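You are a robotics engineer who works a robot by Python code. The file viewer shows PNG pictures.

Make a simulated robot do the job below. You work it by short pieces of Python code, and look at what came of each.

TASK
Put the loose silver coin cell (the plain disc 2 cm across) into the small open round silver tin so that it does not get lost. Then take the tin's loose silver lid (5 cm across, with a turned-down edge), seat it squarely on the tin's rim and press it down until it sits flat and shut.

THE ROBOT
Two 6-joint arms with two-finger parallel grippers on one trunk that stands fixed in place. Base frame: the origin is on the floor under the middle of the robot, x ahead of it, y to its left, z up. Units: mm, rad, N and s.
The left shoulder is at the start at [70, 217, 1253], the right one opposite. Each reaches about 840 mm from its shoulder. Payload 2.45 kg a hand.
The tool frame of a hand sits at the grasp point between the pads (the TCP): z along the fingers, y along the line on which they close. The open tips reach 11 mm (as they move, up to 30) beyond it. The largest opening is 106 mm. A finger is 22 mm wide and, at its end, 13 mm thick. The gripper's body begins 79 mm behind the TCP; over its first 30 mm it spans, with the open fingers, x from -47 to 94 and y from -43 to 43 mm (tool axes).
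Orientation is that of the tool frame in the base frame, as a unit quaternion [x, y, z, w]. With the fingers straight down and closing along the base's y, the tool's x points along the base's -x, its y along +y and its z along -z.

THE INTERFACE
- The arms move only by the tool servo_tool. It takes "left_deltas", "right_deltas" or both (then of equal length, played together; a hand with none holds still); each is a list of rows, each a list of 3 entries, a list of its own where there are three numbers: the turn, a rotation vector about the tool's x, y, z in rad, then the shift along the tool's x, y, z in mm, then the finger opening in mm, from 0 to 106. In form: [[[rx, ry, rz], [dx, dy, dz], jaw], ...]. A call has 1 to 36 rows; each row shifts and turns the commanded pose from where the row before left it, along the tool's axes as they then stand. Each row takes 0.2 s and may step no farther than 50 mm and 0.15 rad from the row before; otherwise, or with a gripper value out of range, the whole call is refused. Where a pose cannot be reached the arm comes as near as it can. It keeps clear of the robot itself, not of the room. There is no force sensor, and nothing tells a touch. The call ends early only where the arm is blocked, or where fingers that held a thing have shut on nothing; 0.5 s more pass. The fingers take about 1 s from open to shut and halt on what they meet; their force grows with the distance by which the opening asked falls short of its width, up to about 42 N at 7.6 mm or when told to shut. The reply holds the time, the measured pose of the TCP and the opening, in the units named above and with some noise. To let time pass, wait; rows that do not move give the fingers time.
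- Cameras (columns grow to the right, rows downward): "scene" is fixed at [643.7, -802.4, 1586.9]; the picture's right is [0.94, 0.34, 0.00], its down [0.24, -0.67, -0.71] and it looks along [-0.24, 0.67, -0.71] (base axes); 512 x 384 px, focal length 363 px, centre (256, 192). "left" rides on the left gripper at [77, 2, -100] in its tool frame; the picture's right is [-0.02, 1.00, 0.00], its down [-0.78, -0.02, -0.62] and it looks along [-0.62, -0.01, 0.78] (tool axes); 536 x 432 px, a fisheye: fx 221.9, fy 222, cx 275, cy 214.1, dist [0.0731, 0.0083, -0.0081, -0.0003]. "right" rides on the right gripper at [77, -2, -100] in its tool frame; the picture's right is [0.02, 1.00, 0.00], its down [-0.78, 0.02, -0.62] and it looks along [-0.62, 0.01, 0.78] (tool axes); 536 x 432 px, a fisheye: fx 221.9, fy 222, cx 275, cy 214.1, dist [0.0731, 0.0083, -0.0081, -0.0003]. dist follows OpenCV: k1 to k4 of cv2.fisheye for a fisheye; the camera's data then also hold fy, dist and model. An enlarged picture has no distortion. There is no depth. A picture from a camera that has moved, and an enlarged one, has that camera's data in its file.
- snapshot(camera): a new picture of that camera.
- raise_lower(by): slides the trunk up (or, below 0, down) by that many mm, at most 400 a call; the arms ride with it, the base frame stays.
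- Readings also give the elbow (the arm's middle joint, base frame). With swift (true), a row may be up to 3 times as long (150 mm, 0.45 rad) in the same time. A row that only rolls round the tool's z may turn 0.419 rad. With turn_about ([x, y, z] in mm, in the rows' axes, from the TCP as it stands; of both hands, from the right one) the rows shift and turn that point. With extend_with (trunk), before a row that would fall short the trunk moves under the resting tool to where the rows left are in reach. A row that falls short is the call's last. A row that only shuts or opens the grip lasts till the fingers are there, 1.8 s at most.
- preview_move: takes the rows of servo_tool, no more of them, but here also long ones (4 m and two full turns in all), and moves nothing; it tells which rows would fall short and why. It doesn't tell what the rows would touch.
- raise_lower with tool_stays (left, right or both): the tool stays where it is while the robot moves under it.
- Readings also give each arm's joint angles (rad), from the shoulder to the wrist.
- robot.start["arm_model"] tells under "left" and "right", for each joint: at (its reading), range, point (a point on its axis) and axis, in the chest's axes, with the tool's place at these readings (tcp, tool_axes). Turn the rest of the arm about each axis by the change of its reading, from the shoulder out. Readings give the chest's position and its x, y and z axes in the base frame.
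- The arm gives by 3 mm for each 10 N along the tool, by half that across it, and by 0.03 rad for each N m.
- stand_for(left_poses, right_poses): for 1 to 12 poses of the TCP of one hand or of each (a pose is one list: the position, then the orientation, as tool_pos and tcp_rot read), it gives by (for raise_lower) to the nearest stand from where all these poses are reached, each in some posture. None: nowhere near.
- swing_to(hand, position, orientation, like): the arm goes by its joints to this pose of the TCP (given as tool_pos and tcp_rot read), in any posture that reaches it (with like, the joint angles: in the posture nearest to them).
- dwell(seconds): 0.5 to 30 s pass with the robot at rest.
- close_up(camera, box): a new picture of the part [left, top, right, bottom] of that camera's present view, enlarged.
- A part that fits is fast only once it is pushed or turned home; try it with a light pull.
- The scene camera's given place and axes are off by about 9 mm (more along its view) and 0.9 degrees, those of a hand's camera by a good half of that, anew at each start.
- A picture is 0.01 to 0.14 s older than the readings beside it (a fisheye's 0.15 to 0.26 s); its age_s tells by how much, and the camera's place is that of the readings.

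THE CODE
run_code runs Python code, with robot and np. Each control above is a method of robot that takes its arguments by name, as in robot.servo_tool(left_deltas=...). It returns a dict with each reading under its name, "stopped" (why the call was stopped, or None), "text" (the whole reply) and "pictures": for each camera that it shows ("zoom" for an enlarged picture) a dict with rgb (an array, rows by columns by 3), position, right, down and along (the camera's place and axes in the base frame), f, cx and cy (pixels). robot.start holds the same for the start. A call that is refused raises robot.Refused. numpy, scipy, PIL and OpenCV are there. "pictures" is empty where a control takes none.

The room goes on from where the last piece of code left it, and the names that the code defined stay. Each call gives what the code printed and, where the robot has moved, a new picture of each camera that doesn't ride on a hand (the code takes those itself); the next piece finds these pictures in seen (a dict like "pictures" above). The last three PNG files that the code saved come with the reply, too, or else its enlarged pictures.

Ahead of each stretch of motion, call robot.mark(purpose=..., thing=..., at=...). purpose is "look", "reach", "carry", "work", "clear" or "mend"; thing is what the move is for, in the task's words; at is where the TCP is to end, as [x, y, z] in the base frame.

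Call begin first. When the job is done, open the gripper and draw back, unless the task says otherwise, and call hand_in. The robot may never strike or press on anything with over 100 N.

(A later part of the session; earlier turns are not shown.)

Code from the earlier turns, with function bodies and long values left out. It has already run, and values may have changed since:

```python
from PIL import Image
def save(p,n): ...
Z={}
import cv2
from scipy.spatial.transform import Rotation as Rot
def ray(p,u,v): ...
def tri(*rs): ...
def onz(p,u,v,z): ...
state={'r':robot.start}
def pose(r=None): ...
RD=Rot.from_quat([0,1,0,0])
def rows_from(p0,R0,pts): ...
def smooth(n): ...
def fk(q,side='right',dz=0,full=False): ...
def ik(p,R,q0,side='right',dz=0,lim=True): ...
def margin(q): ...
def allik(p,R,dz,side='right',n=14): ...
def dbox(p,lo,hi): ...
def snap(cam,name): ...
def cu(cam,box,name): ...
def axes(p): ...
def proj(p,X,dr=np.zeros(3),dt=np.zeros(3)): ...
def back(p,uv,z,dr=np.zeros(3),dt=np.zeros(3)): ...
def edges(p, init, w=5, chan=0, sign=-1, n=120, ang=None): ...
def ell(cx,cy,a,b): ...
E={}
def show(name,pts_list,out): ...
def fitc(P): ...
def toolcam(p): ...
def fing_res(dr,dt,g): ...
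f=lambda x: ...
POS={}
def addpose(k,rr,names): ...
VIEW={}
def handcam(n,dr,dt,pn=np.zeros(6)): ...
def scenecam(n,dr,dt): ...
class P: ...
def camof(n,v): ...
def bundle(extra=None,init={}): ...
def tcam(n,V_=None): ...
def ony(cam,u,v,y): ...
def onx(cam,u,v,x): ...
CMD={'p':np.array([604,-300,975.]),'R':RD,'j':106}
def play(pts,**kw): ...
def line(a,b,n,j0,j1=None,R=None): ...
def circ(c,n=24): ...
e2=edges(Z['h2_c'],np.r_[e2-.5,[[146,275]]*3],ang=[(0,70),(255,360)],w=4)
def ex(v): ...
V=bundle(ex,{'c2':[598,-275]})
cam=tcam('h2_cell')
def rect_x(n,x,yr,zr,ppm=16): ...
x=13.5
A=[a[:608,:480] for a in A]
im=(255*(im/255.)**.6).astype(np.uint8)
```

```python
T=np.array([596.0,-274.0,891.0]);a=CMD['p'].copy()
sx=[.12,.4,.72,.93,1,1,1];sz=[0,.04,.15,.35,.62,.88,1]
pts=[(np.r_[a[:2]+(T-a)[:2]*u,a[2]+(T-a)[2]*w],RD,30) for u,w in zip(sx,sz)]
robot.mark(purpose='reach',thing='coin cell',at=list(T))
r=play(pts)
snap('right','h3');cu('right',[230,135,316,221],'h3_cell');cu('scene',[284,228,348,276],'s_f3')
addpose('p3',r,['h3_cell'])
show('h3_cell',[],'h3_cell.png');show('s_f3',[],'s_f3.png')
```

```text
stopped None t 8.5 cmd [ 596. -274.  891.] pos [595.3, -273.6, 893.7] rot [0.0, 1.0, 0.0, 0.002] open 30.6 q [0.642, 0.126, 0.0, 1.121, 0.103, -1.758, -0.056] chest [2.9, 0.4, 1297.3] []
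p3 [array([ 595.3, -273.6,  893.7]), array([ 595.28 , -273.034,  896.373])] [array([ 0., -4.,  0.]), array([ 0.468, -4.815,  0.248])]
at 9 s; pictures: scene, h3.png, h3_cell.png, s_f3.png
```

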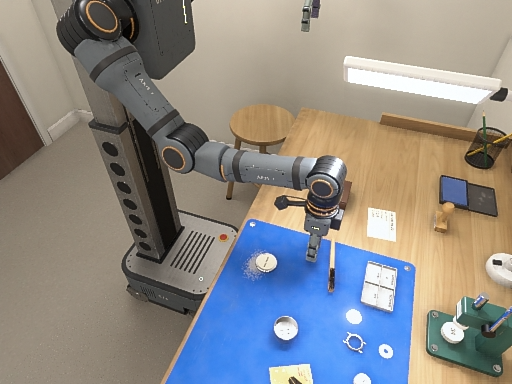

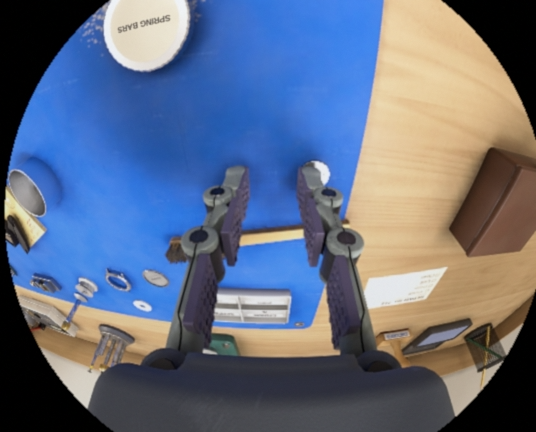

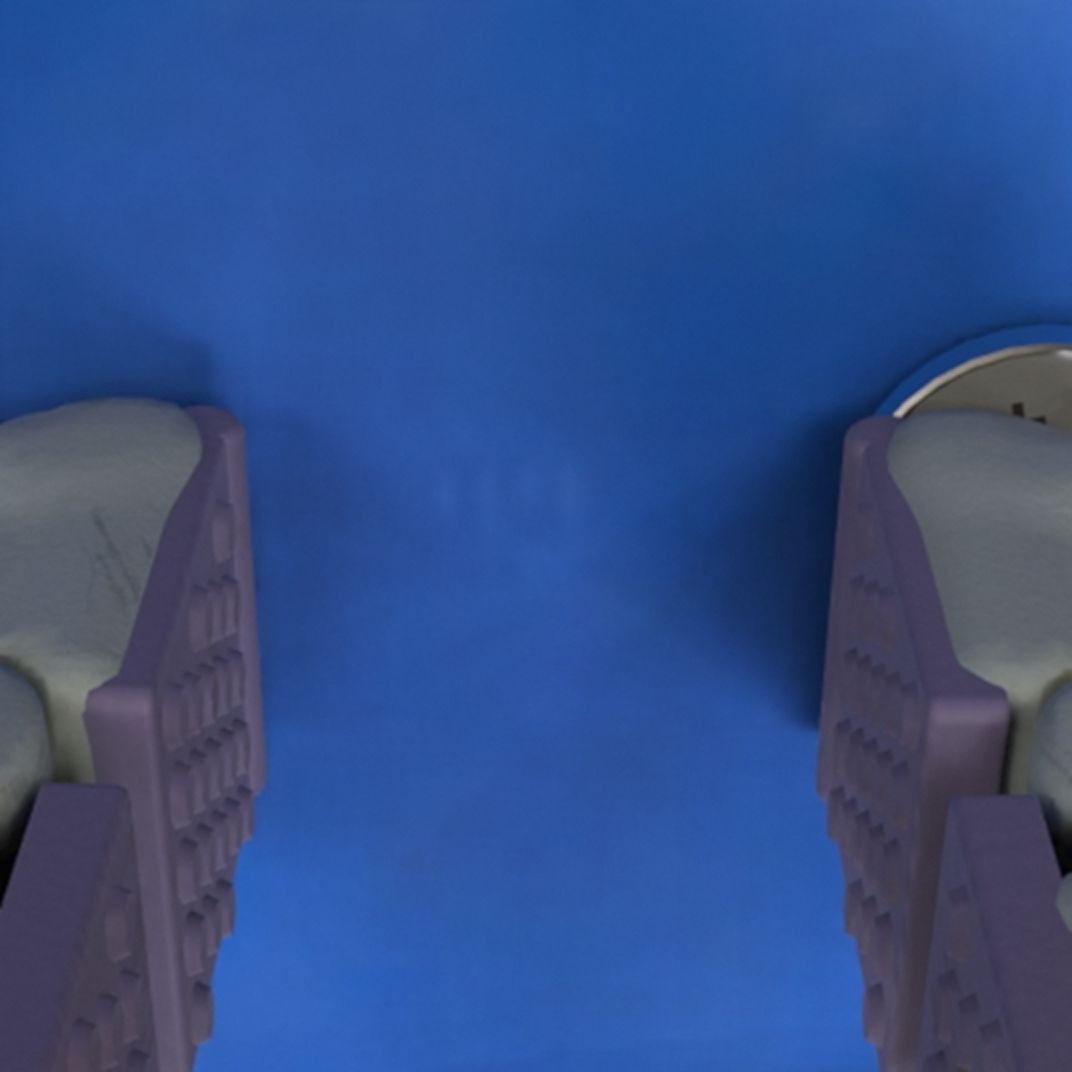

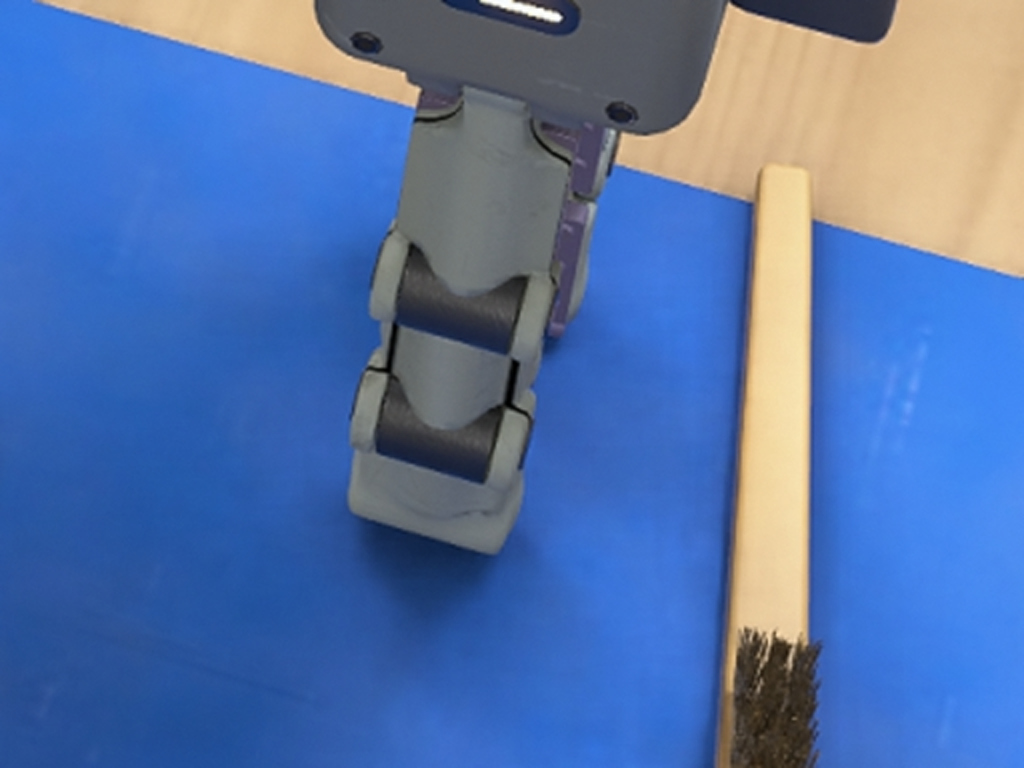

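```python
cu('right',[280,138,352,210],'h3_c');cu('right',[95,0,200,80],'h3_lid');VIEW['h3_c']='p3';VIEW['h3_lid']='p3'
show('h3_c',[],'h3_c.png')
```

```text
at 9 s; pictures: h3_lid.png, h3_c.png
```

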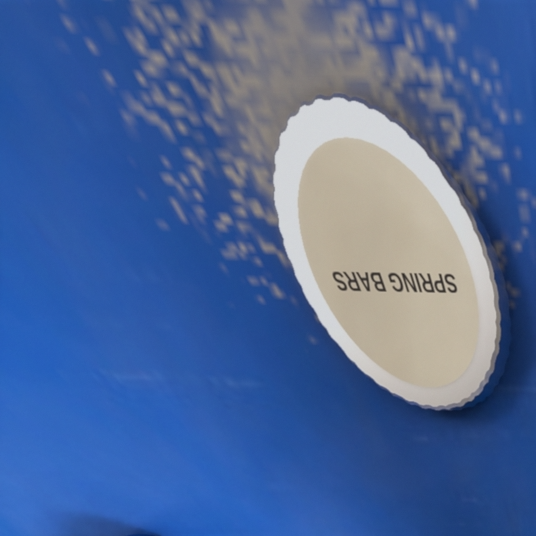

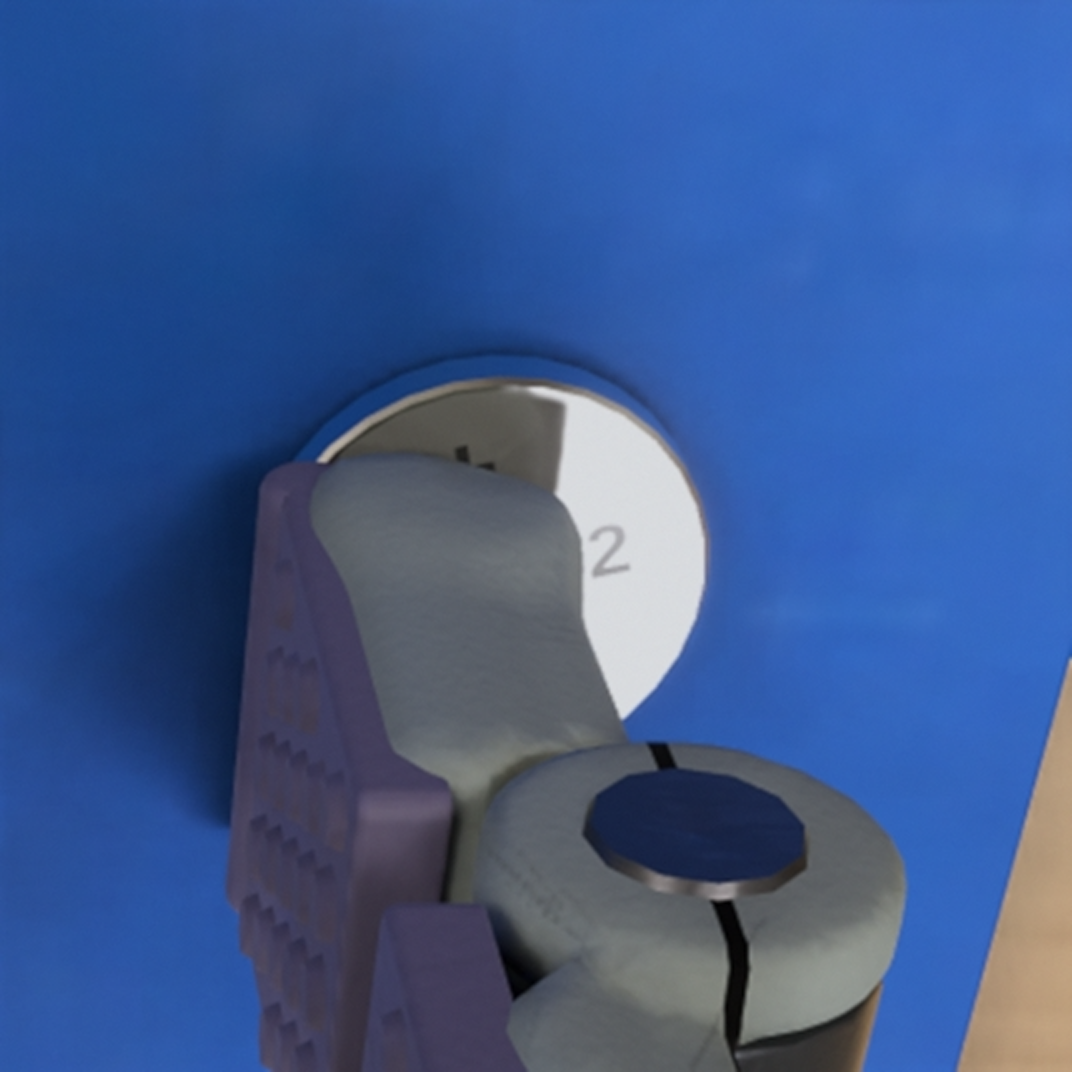

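```python
e3=np.array([(330,452),(380,413),(440,388),(505,379),(570,390),(630,420),(680,470),(707,550),(697,620),(665,680),(630,714)])/2
e3=edges(Z['h3_c'],e3,ang=[(0,50),(300,360)],w=4)
E['lab','h3_lid']=edges(Z['h3_lid'],[(298,200),(310,157),(343,138),(400,162),(460,240),(480,325),(466,370),(432,388),(380,365),(320,285)],chan=[1,1,-2.5])
def ex(v):
    out=[]
    for k,n,e in [('c2','h2_c',e2),('c3','h3_c',e3)]:
        c=np.r_[v[k],v['cell'][2:]];cam=camof(n,v);B=back(cam,e[::2],c[2])
        out.append((np.hypot(B[:,0]-c[0],B[:,1]-c[1])-c[3])/.15)
    return out
V=bundle(ex,{'c2':[598,-275],'c3':[595,-250]})
for k in POS: print(k,POS[k][0]+V[k][:3],(Rot.from_rotvec(V[k][3:])*POS[k][1]*RD.inv()).as_rotvec()*1000)
show('h3_c',[e3,proj(camof('h3_c',V),circ(np.r_[V['c3'],V['cell'][2:]],80))],'a.png')
print('box',[onz(Z['h3'],u,v,866).round() for u,v in [(450,228),(472,258),(489,150)]],'mat edge',onz(Z['h3'],359,172,866))
```

```text
dr [ 5.097 -6.817  7.902] +- [1.759 1.483 0.239]
dt [1.999 4.305 5.746] +- [0.204 2.332 2.889]
sr [-5.718 -7.908 -0.937] +- [4.823 2.833 3.713]
st [ 1.964 -8.041 -1.908] +- [2.899 4.544 3.033]
g [ 4.181 -2.899  4.152 -0.028  0.143  4.091 12.449] +- [0.041 3.757 0.042 0.003 0.492 0.069 0.131]
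cell [ 601.174 -303.652  868.7      9.879] +- [0.785 0.327 3.799 0.04 ]
tin [ 589.365 -480.931  887.809   24.014] +- [0.786 0.481 3.708 0.065]
lid [ 499.601 -339.51   874.123   24.693] +- [0.732 0.319 3.735 0.114]
lab [20.04] +- [0.081]
p0 [-0.412  0.303 -0.087 -0.     0.001  0.001] +- [0.471 0.445 0.474 0.001 0.001 0.001]
p1 [ 0.444 -0.008 -0.876  0.002 -0.001 -0.   ] +- [0.315 0.308 0.347 0.001 0.001 0.001]
p2 [ 0.125  0.1    0.807 -0.001 -0.    -0.001] +- [0.315 0.316 0.37  0.001 0.001 0.001]
p3 [-0.159 -0.413  0.129 -0.     0.001  0.   ] +- [0.33  0.363 0.422 0.001 0.001 0.001]
c2 [ 596.295 -274.113] +- [0.806 0.369]
c3 [ 591.617 -247.899] +- [0.862 0.472]
cam in tool [ 70.1     0.145 -98.175] cost 39.74985589257495 635
p0 [ 351.344 -360.355 1190.441] [0.336 2.133 0.5  ]
p1 [ 604.368 -299.725  975.038] [-2.142 -1.15   1.021]
p2 [ 599.392 -305.201  908.496] [-1.071 -1.234  0.278]
p3 [ 595.131 -273.73   895.165] [-0.239 -3.825  0.386]
box [array([ 635., -105.,  866.]), array([685., -33., 866.]), array([ 554., -107.,  866.])] mat edge [ 584.137 -216.562  866.   ]
at 9 s; pictures: a.png
```

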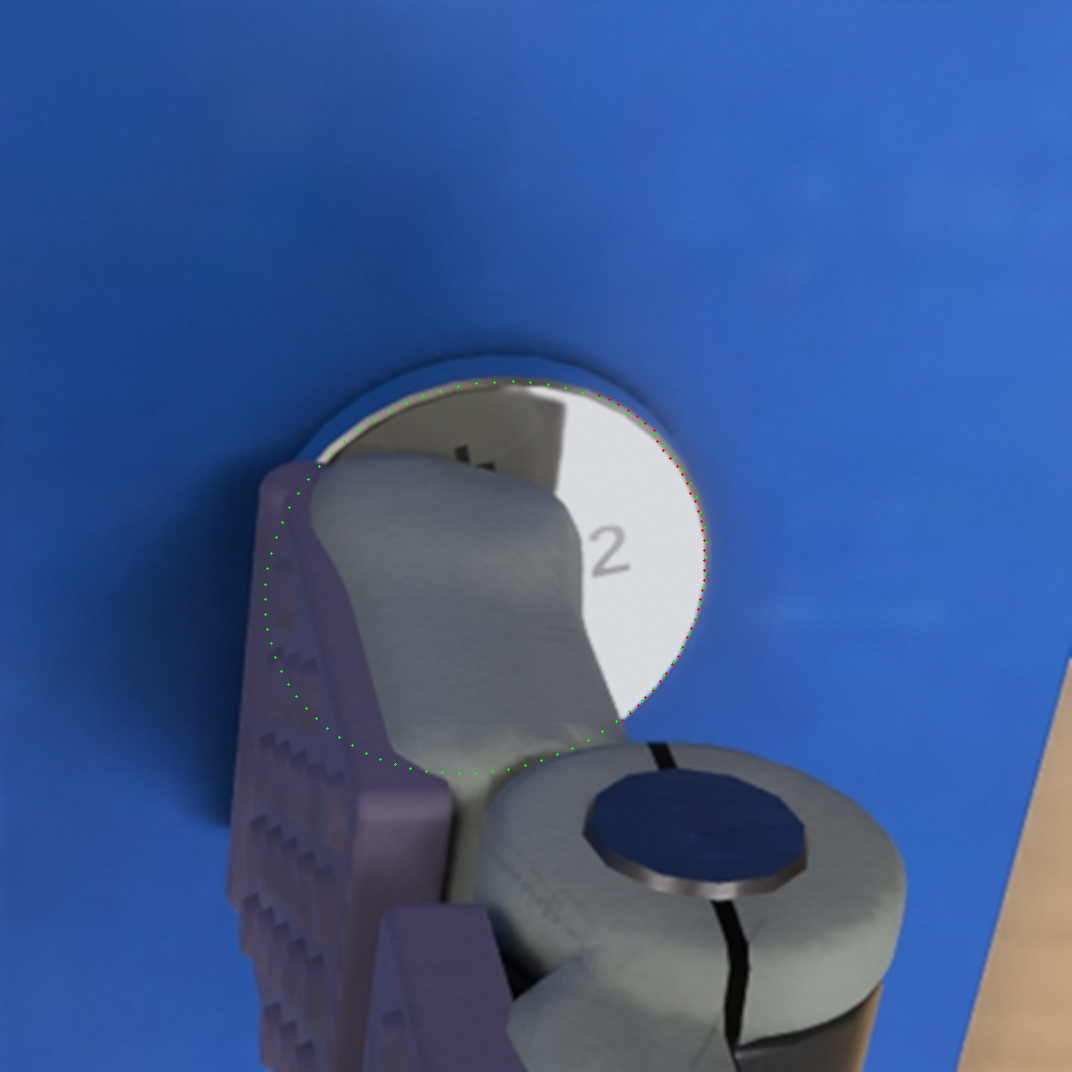

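```python
T=np.array([591.2,-247.5,897.0]);a=CMD['p'].copy()
sx=[0,0,.08,.35,.7,.93,1];zz=[895,900,903,904,902,899,897];jj=[30,30,34,42,50,56,56]
pts=[(np.r_[a[:2]+(T-a)[:2]*u,w],RD,j) for u,w,j in zip(sx,zz,jj)]
robot.mark(purpose='mend',thing='coin cell',at=list(T))
r=play(pts)
snap('right','h4');cu('right',[205,120,345,240],'h4_cell');cu('right',[70,10,175,100],'h4_lid')
addpose('p4',r,['h4_cell','h4_lid'])
```

```text
stopped None t 10.3 cmd [ 591.2 -247.5  897. ] pos [591.5, -248.6, 897.3] rot [0.0, 1.0, -0.001, 0.0] open 55.5 q [0.621, 0.07, 0.0, 1.171, 0.058, -1.791, -0.028] chest [3.9, 1.3, 1298.2] []
p4 [array([ 591.5, -248.6,  897.3]), array([ 592.179, -245.825,  896.658])] [array([-2.,  0.,  0.]), array([-2.127, -0.812,  1.133])]
at 10 s; pictures: scene, h4.png, h4_cell.png, h4_lid.png
```

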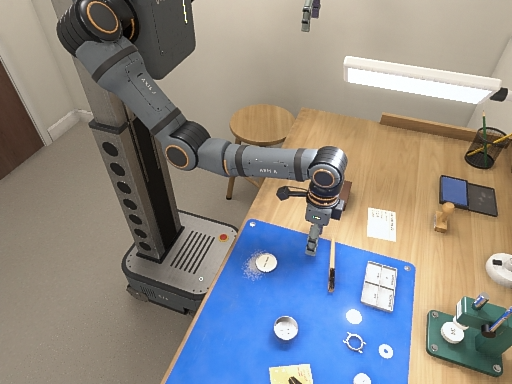

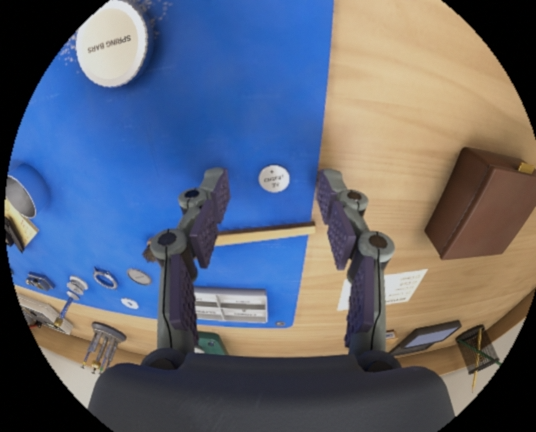

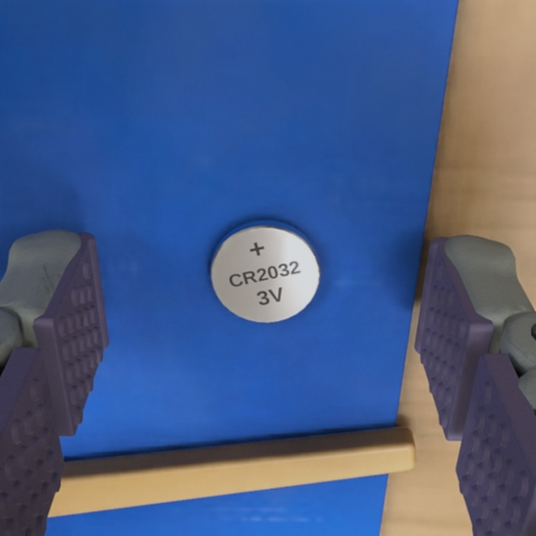

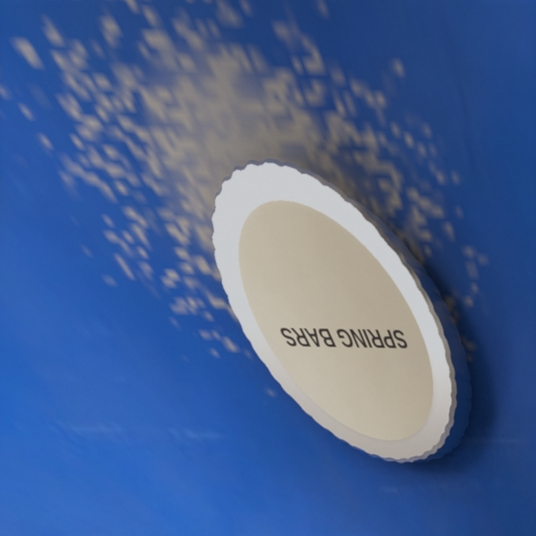

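```python
e4=edges(Z['h4_cell'],ell(265,274,54,48))
E['lab','h4_lid']=edges(Z['h4_lid'],proj(handcam('h4_lid',V['dr'],V['dt']),circ(np.r_[V['lid'][:3],V['lab']])),chan=[1,1,-2.5],w=8)
def ex(v):
    out=[]
    for k,n,e in [('c2','h2_c',e2),('c3','h3_c',e3),('c4','h4_cell',e4)]:
        c=np.r_[v[k],v['cell'][2:]];cam=camof(n,v);B=back(cam,e[::2],c[2])
        out.append((np.hypot(B[:,0]-c[0],B[:,1]-c[1])-c[3])/.15)
    return out
INI={'c2':[598,-275],'c3':[595,-250],'c4':[592,-248]}
V=bundle(ex,INI)
def poses():
    for k in POS: print(k,POS[k][0]+V[k][:3],(Rot.from_rotvec(V[k][3:])*POS[k][1]*RD.inv()).as_rotvec()*1000)
poses()
```

```text
dr [ 4.328 -5.751  7.911] +- [1.694 1.45  0.239]
dt [1.853 4.128 5.836] +- [0.199 2.33  2.887]
sr [-6.504 -9.274  0.326] +- [4.772 2.782 3.606]
st [ 3.627 -8.779 -2.672] +- [2.856 4.527 3.02 ]
g [ 4.184 -2.761  4.149 -0.029  0.149  4.088 12.44 ] +- [0.041 3.754 0.042 0.003 0.492 0.069 0.131]
cell [ 601.586 -303.453  868.186    9.861] +- [0.764 0.305 3.766 0.039]
tin [ 589.787 -480.895  887.478   24.035] +- [0.77  0.462 3.691 0.063]
lid [ 499.849 -339.428  873.94    24.709] +- [0.715 0.301 3.715 0.114]
lab [20.197] +- [0.076]
p0 [-0.399  0.207 -0.12  -0.001  0.002  0.002] +- [0.467 0.444 0.472 0.001 0.001 0.001]
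p1 [ 0.678  0.115 -0.727  0.002 -0.    -0.   ] +- [0.294 0.29  0.323 0.001 0.001 0.001]
p2 [ 0.472  0.32   0.82  -0.001  0.    -0.001] +- [0.281 0.293 0.342 0.001 0.001 0.001]
p3 [ 0.048 -0.181  0.361 -0.001  0.001  0.   ] +- [0.302 0.338 0.407 0.001 0.001 0.001]
p4 [-0.806 -0.481 -0.364  0.002 -0.002 -0.   ] +- [0.307 0.351 0.357 0.001 0.001 0.001]
c2 [ 596.834 -273.74 ] +- [0.784 0.341]
c3 [ 592.143 -247.461] +- [0.837 0.437]
c4 [ 591.69 -247.32] +- [0.794 0.35 ]
cam in tool [ 70.18   -0.002 -97.995] cost 97.50861026408037 740
p0 [ 351.356 -360.451 1190.408] [-0.344  2.481  0.617]
p1 [ 604.602 -299.602  975.187] [-2.01  -0.448  1.147]
p2 [ 599.738 -304.981  908.509] [-1.379 -1.142 -0.244]
p3 [ 595.338 -273.498  895.397] [-0.506 -3.539  0.31 ]
p4 [ 591.034 -247.694  896.615] [ 0.124 -1.968  0.294]
at 10 s; pictures: none, as the robot has not moved
```

```python
del E['lab','h4_lid']
T=np.array([591.2,-247.5,891.5])
pts=[(np.r_[T[:2],z],RD,j) for z,j in [(895,48),(892.8,39),(891.5,31),(891.5,25),(891.5,16)]]
robot.mark(purpose='reach',thing='coin cell',at=list(T))
r=play(pts)
cu('right',[230,135,316,221],'h5_cell');cu('scene',[284,222,348,270],'s_f5')
addpose('p5',r,['h5_cell'])
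show('h5_cell',[],'h5_cell.png')
```

```text
stopped None t 11.8 cmd [ 591.2 -247.5  891.5] pos [589.7, -247.3, 891.3] rot [0.0, 1.0, 0.0, -0.001] open 19.5 q [0.62, 0.07, 0.0, 1.155, 0.058, -1.777, -0.03] chest [3.3, 2.7, 1298.2] []
p5 [array([ 589.7, -247.3,  891.3]), array([ 590.888, -244.727,  893.058])] [array([0., 2., 0.]), array([-1.395,  3.108,  0.164])]
at 12 s; pictures: scene, s_f5.png, h5_cell.png
```

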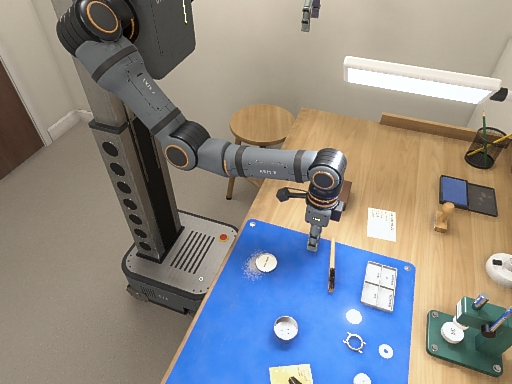

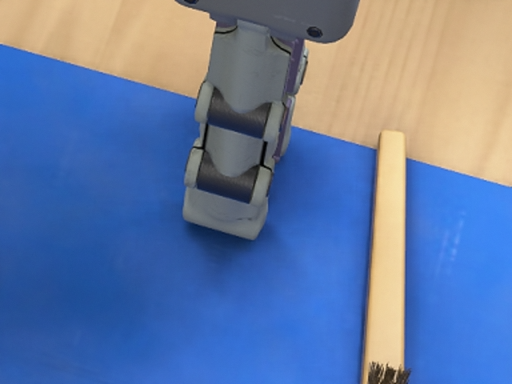

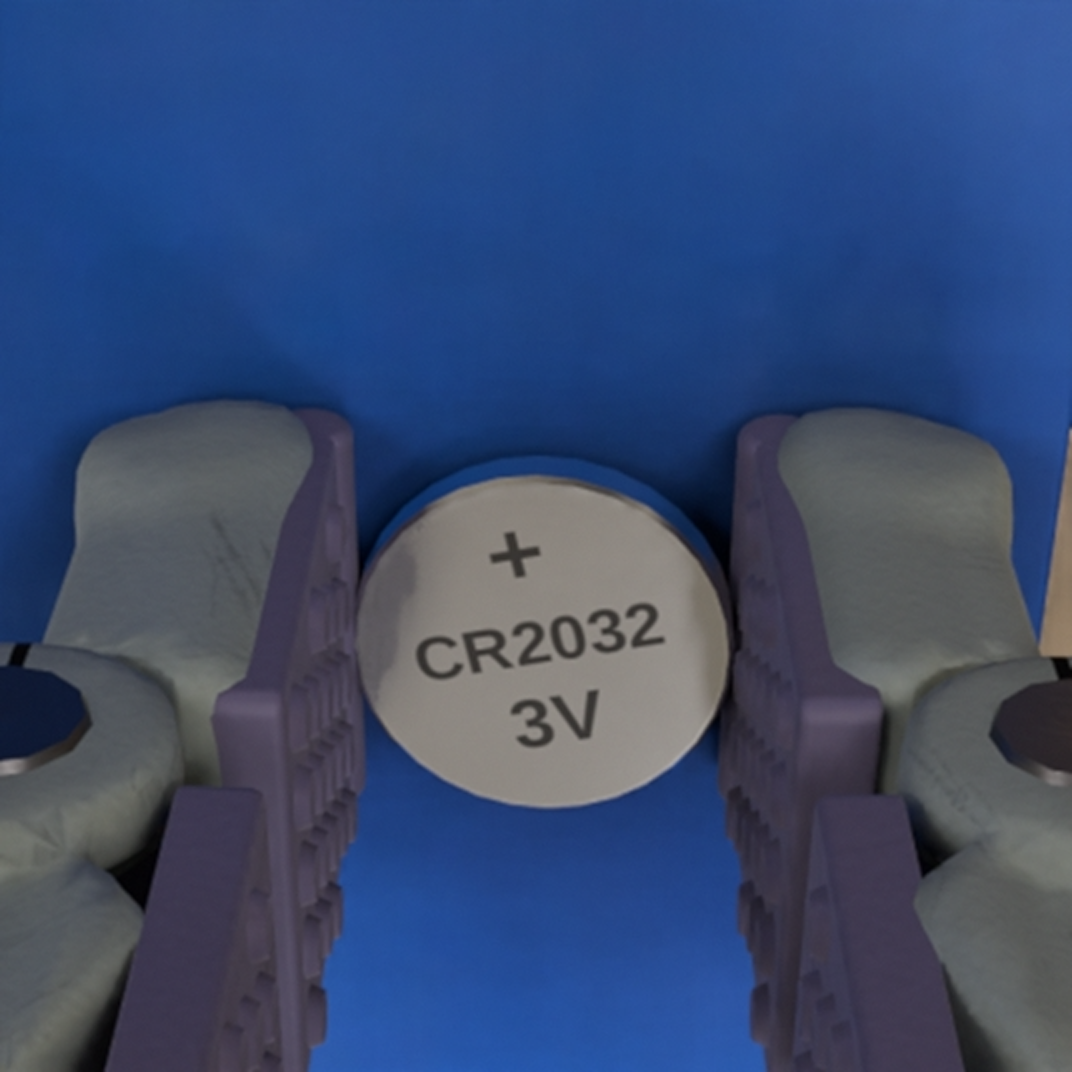

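```python
from scipy.interpolate import PchipInterpolator
def arc(a,b,zk,n,j,lead=2,tail=0):
    # xy eased between rows lead..n-tail, z through knots zk=[(frac,z)...], j number or knots
    a=np.array(a,float);b=np.array(b,float);t=np.arange(1,n+1)/n
    u=np.clip((np.arange(1,n+1)-lead)/(n-lead-tail),0,1);u=.5-.5*np.cos(np.pi*u)
    z=PchipInterpolator([0]+[k[0] for k in zk]+[1],[a[2]]+[k[1] for k in zk]+[b[2]])(t)
    jj=np.full(n,j) if np.isscalar(j) else np.interp(t,[k[0] for k in j],[k[1] for k in j])
    return [(np.r_[a[:2]+(b-a)[:2]*ui,zi],CMD['R'],ji) for ui,zi,ji in zip(u,z,jj)]
T=[588.7,-481,926]
pts=arc(CMD['p'],T,[(1/15,895),(2/15,902),(.55,935)],15,16,lead=1)
print(robot.preview_move(right_deltas=rows_from(CMD['p'],CMD['R'],pts))['text'])
robot.mark(purpose='carry',thing='coin cell',at=[588.7,-481,916])
r=play(pts)
snap('right','h6');cu('right',[215,115,331,231],'h6_tin');cu('scene',[254,296,318,344],'s_f6')
addpose('p6',r,['h6_tin'])
show('h6_tin',[],'h6_tin.png')
```

```text
every row is in reach
stopped None t 15.8 cmd [ 588.7 -481.   926. ] pos [590.3, -481.2, 925.4] rot [0.0, 1.0, -0.001, -0.001] open 19.5 q [0.857, 0.494, 0.0, 0.731, 0.314, -1.646, -0.363] chest [4.3, -0.4, 1296.7] []
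p6 [array([ 590.3, -481.2,  925.4]), array([ 590.117, -481.27 ,  926.88 ])] [array([-2.,  2.,  0.]), array([-2.352,  2.808,  0.85 ])]
at 16 s; pictures: scene, h6.png, s_f6.png, h6_tin.png
```

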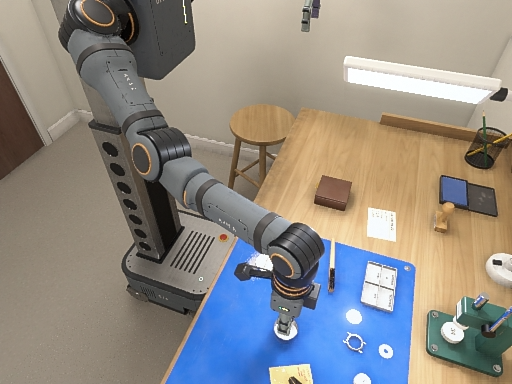

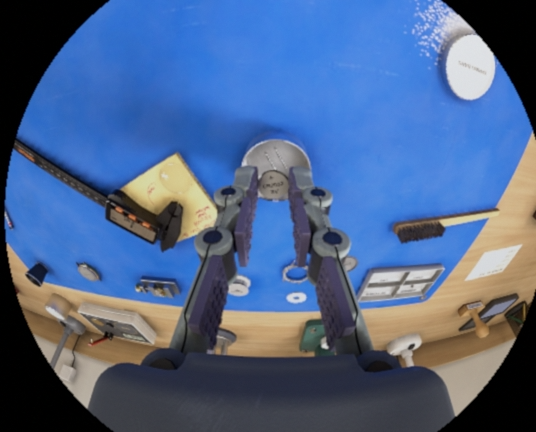

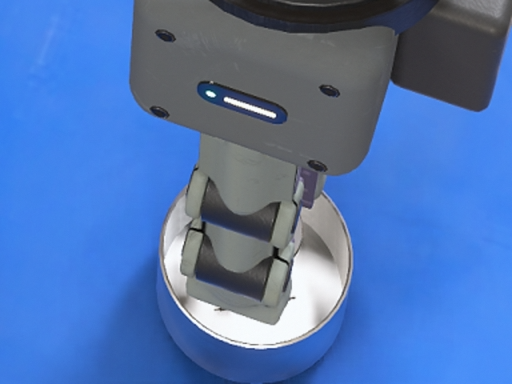

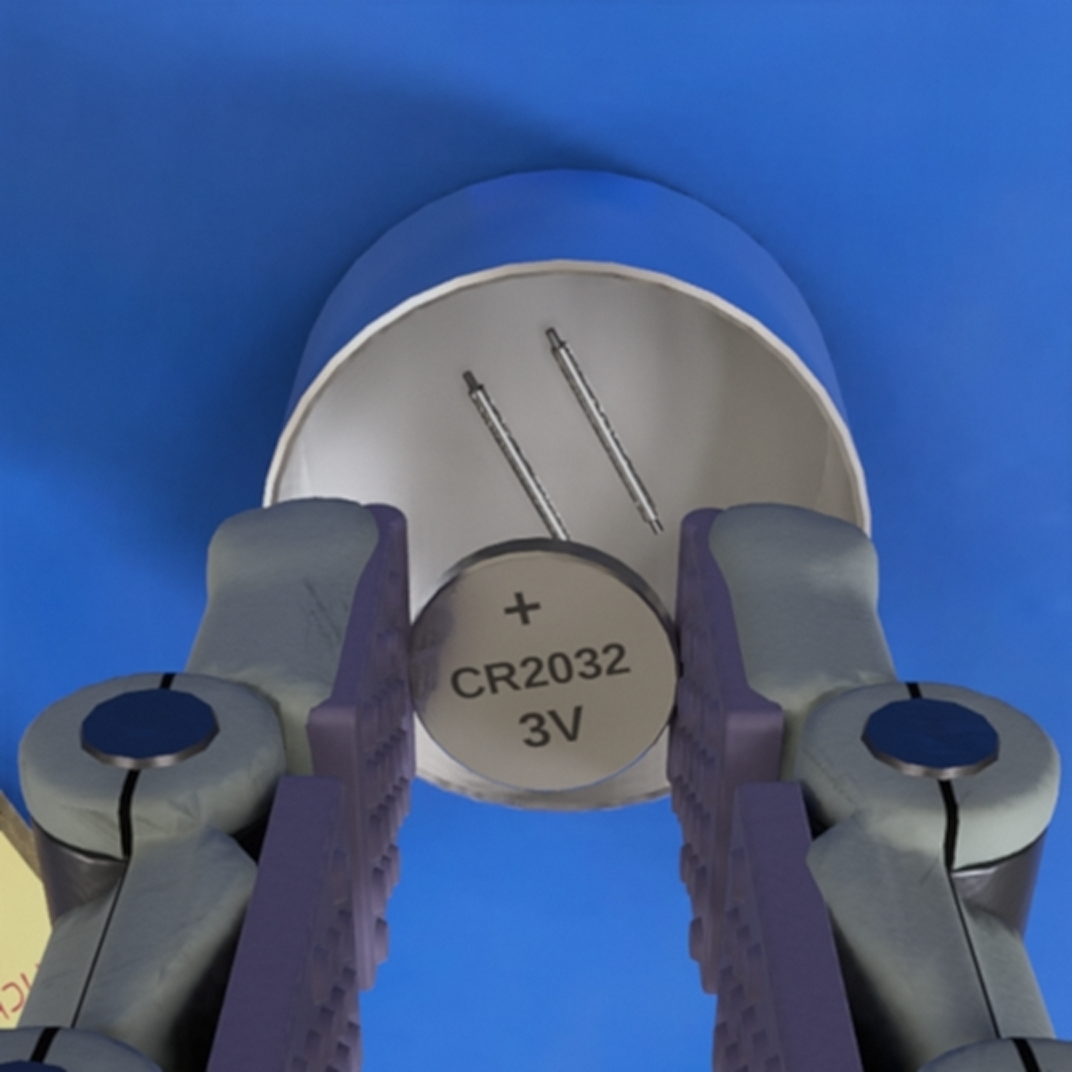

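```python
cu('right',[430,25,510,105],'h6_lid');VIEW['h6_lid']='p6'
e=np.array([(264,500),(300,400),(370,322),(470,272),(560,260),(680,278),(780,340),(845,425),(870,520),(560,811),(450,792),(650,801)])/2
E['tin','h6_tin']=edges(Z['h6_tin'],e,ang=[(192,350),(75,110)],w=4,n=200)
V=bundle(ex,INI);poses()
# tin's foot
eb=np.array([(312,352),(350,278),(420,210),(490,178),(565,169),(650,182),(730,222),(790,285),(830,365)])/2+.25
for z in [864.5,865.5,866.5]: print(z,fitc(back(camof('h6_tin',V),eb,z)))
show('h6_tin',[E['tin','h6_tin'],proj(camof('h6_tin',V),circ(V['tin'],60)),proj(camof('h6_tin',V),circ(V['tin']*[1,1,0,1]+[0,0,865.5,0],60))],'a.png')
show('h6_lid',[proj(camof('h6_lid',V),circ(np.r_[V['lid'][:3],V['lab']],60)),proj(camof('h6_lid',V),circ(V['lid'],60)),proj(camof('h6_lid',V),circ(np.r_[V['lid'][:2],865.5,25.2],60))],'b.png')
```

```text
dr [ 4.615 -6.163  7.84 ] +- [1.683 1.376 0.238]
dt [1.909 4.206 5.8  ] +- [0.189 2.327 2.884]
sr [-5.719 -8.137 -2.258] +- [4.64  2.799 3.58 ]
st [ 2.435 -7.965 -0.865] +- [2.86  4.407 2.919]
g [ 4.182 -2.833  4.15  -0.029  0.141  4.088 12.442] +- [0.041 3.75  0.042 0.003 0.492 0.069 0.131]
cell [ 601.427 -303.327  868.918    9.852] +- [0.758 0.287 3.753 0.038]
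tin [ 589.811 -480.406  887.953   23.977] +- [0.742 0.345 3.679 0.058]
lid [ 499.999 -339.262  874.251   24.671] +- [0.714 0.274 3.706 0.112]
lab [20.007] +- [0.076]
p0 [-0.094  0.335 -0.295 -0.     0.001  0.002] +- [0.452 0.434 0.457 0.001 0.001 0.001]
p1 [ 0.703  0.274 -0.819  0.002 -0.001  0.   ] +- [0.292 0.28  0.311 0.001 0.001 0.001]
p2 [ 0.436  0.39   0.903 -0.001 -0.    -0.   ] +- [0.282 0.286 0.324 0.001 0.001 0.001]
p3 [ 0.094 -0.304  0.093 -0.     0.001  0.   ] +- [0.306 0.352 0.412 0.001 0.001 0.001]
p4 [ 0.     0.     0.429 -0.     0.     0.   ] +- [0.5   0.5   0.373 0.001 0.001 0.001]
p5 [-0.  0.  0.  0.  0.  0.] +- [0.5   0.5   0.5   0.002 0.002 0.002]
p6 [-1.142 -0.716 -0.336 -0.     0.     0.   ] +- [0.311 0.344 0.361 0.001 0.001 0.001]
c2 [ 596.499 -273.852] +- [0.781 0.349]
c3 [ 591.708 -247.851] +- [0.828 0.449]
c4 [ 592.514 -246.92 ] +- [0.874 0.503]
cam in tool [ 70.142   0.055 -98.072] cost 56.99689054112218 748
p0 [ 351.662 -360.324 1190.234] [0.248 1.902 1.063]
p1 [ 604.627 -299.443  975.096] [-2.186 -1.269  1.587]
p2 [ 599.703 -304.911  908.592] [-1.299 -1.22   0.801]
p3 [ 595.384 -273.621  895.129] [-0.223 -3.895  0.442]
p4 [ 591.839 -247.213  897.409] [-2.525 -0.314  0.567]
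p5 [ 590.294 -246.014  892.179] [-0.697  2.554  0.082]
p6 [ 589.067 -481.951  925.804] [-2.419  2.633  0.436]
864.5 (array([ 590.087, -480.167,   23.524]), np.float64(0.0861037676726184))
865.5 (array([ 589.643, -480.176,   23.377]), np.float64(0.08558624409533877))
866.5 (array([ 589.199, -480.185,   23.23 ]), np.float64(0.08506911028878505))
at 16 s; pictures: h6_lid.png, a.png, b.png
```

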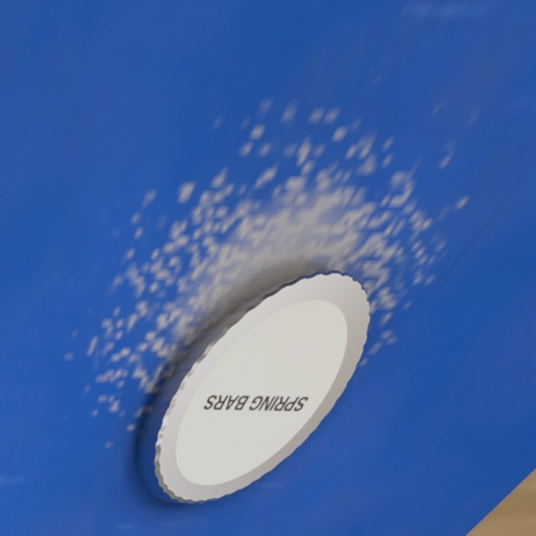

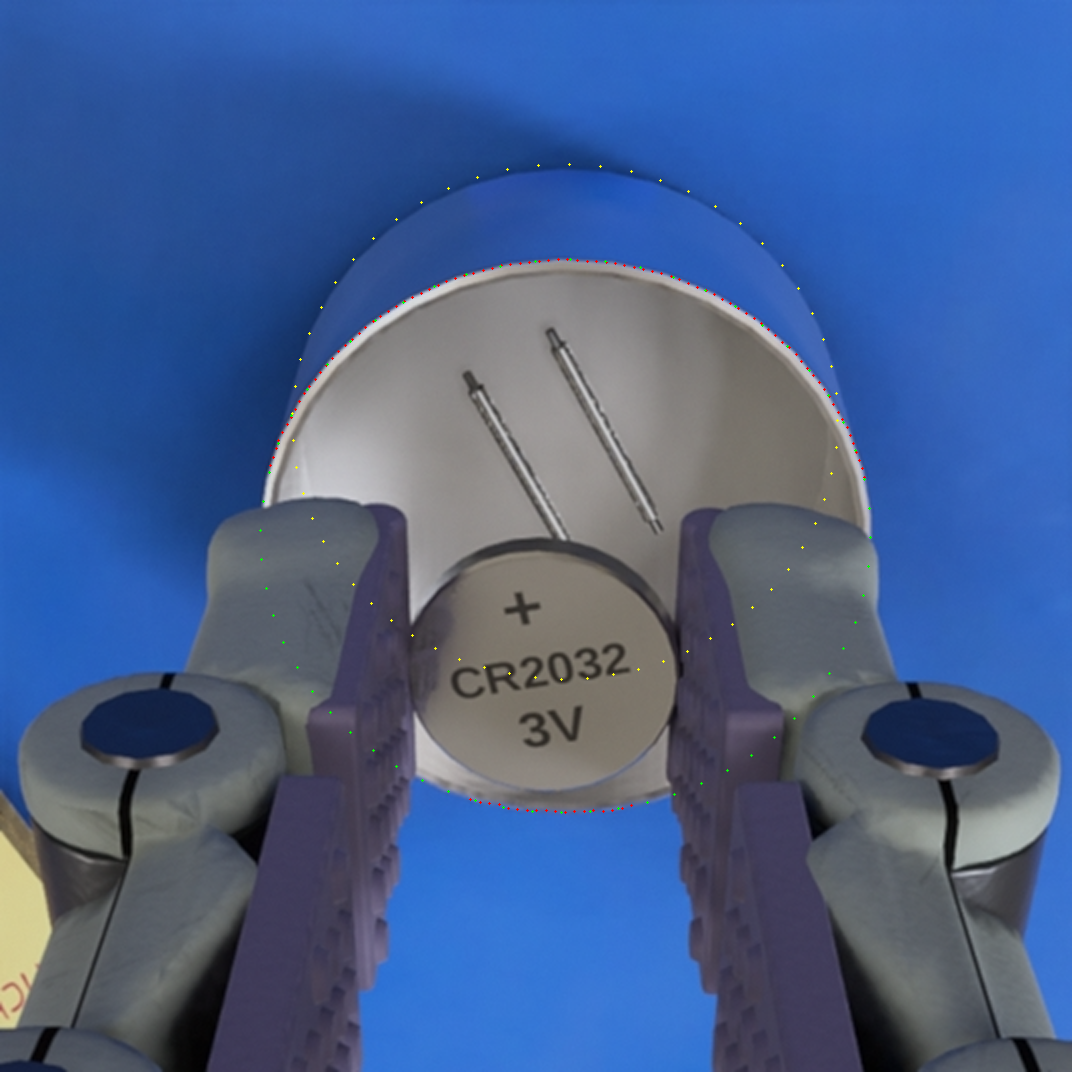

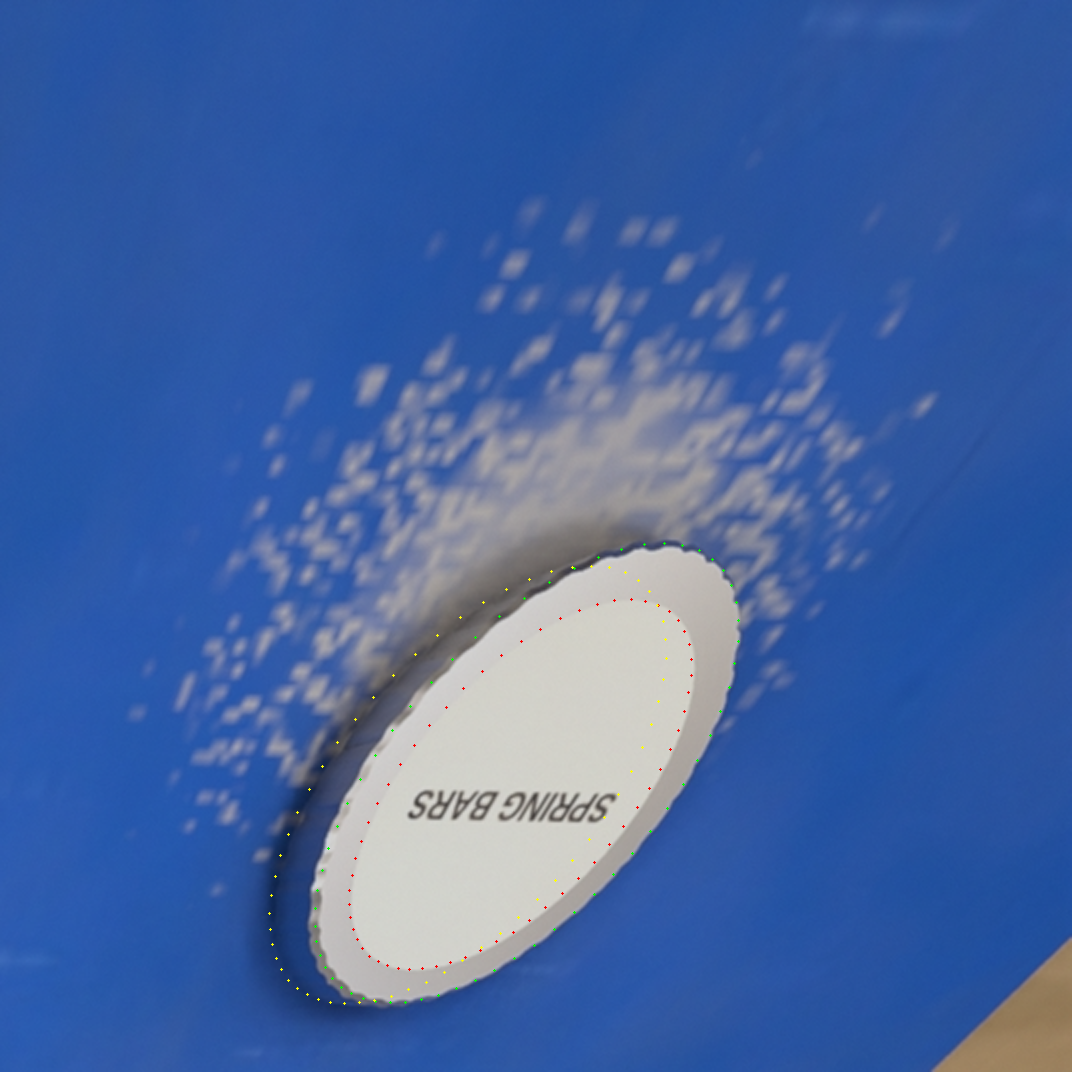

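```python
T=np.array([588.6,-479.9,916.0])
pts=line(CMD['p'],T,3,16)+[(T,RD,16),(T,RD,25)]
robot.mark(purpose='carry',thing='coin cell',at=list(T))
r=play(pts)
cu('right',[215,115,331,231],'h7_tin');cu('scene',[254,300,318,348],'s_f7');cu('right',[435,30,515,110],'h7_lid')
addpose('p7',r,['h7_tin','h7_lid'])
```

```text
stopped None t 17.0 cmd [ 588.6 -479.9  916. ] pos [590.2, -479.1, 915.7] rot [0.0, 1.0, -0.001, -0.002] open 24.8 q [0.852, 0.485, 0.0, 0.714, 0.311, -1.621, -0.361] chest [4.3, -0.3, 1296.7] []
p7 [array([ 590.2, -479.1,  915.7]), array([ 590.036, -478.174,  916.439])] [array([-2.,  4.,  0.]), array([-3.433,  4.617,  0.915])]
at 17 s; pictures: scene, h7_tin.png, s_f7.png, h7_lid.png
```

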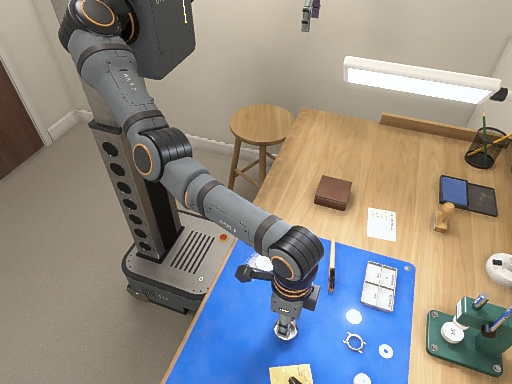

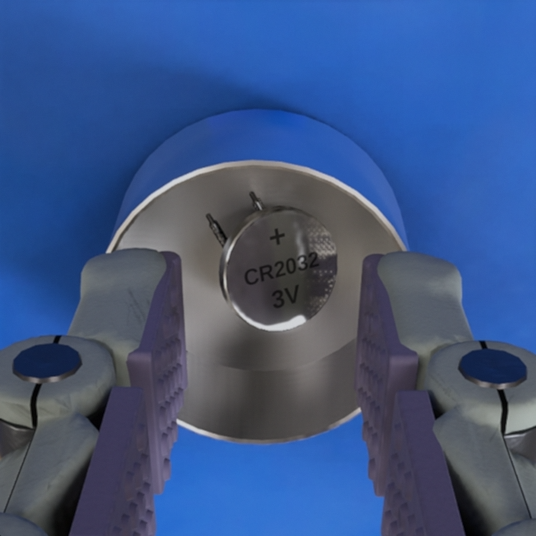

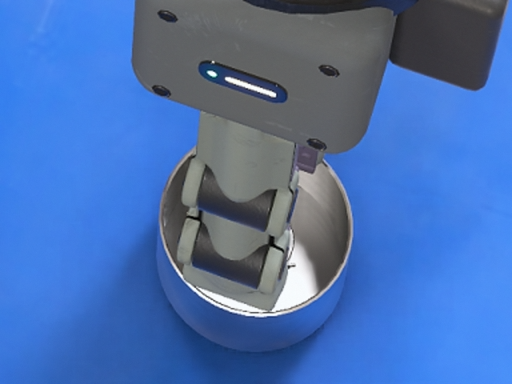

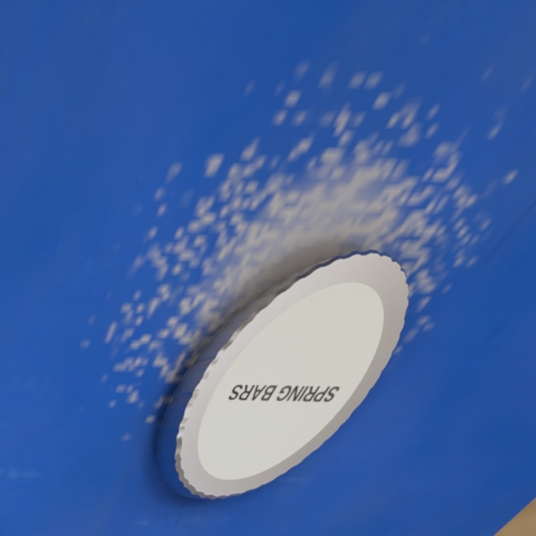

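```python
print('tip 55.5',onx(tcam('h4_cell'),55,230,10.1),onx(tcam('h4_cell'),468,235,10.1))
print('tip 30.6',onx(tcam('h3_cell'),120/2,397/2,10.1),onx(tcam('h3_cell'),955/2,409/2,10.1))
print('tip 19.5',onx(tcam('h5_cell'),235/2,400/2,10.1),onx(tcam('h5_cell'),845/2,407/2,10.1))
T=[499.2,-339.3,899]
pts=arc(CMD['p'],T,[(1/12,920),(.35,930),(.7,920)],12,[(0,25),(.2,25),(.85,68),(1,68)],lead=1)
pv=robot.preview_move(right_deltas=rows_from(CMD['p'],CMD['R'],pts))['text'];print(pv)
if 'every row' in pv:
    robot.mark(purpose='reach',thing="tin's lid",at=[499.2,-339.3,892])
    r=play(pts)
    snap('right','h8');cu('right',[205,110,341,246],'h8_lid');cu('scene',[254,303,318,351],'s_tin8')
    addpose('p8',r,['h8_lid'])
    show('h8_lid',[],'h8_lid.png')
```

```text
tip 55.5 [ 10.1   -35.251  24.46 ] [10.1   34.626 24.176]
tip 30.6 [ 10.1   -21.818  26.713] [10.1   20.796 26.326]
tip 19.5 [ 10.1   -15.934  26.505] [10.1   15.186 26.425]
every row is in reach
stopped None t 20.5 cmd [ 499.2 -339.3  899. ] pos [499.1, -339.3, 900.8] rot [0.0, 1.0, 0.001, 0.001] open 67.1 q [0.305, 0.389, 0.0, 1.583, 0.391, -1.883, 0.005] chest [3.8, -0.3, 1297.8] []
p8 [array([ 499.1, -339.3,  900.8]), array([ 498.913, -337.935,  901.435])] [array([ 2., -2.,  0.]), array([-0.457,  0.838,  1.435])]
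at 21 s; pictures: scene, h8.png, s_tin8.png, h8_lid.png
```

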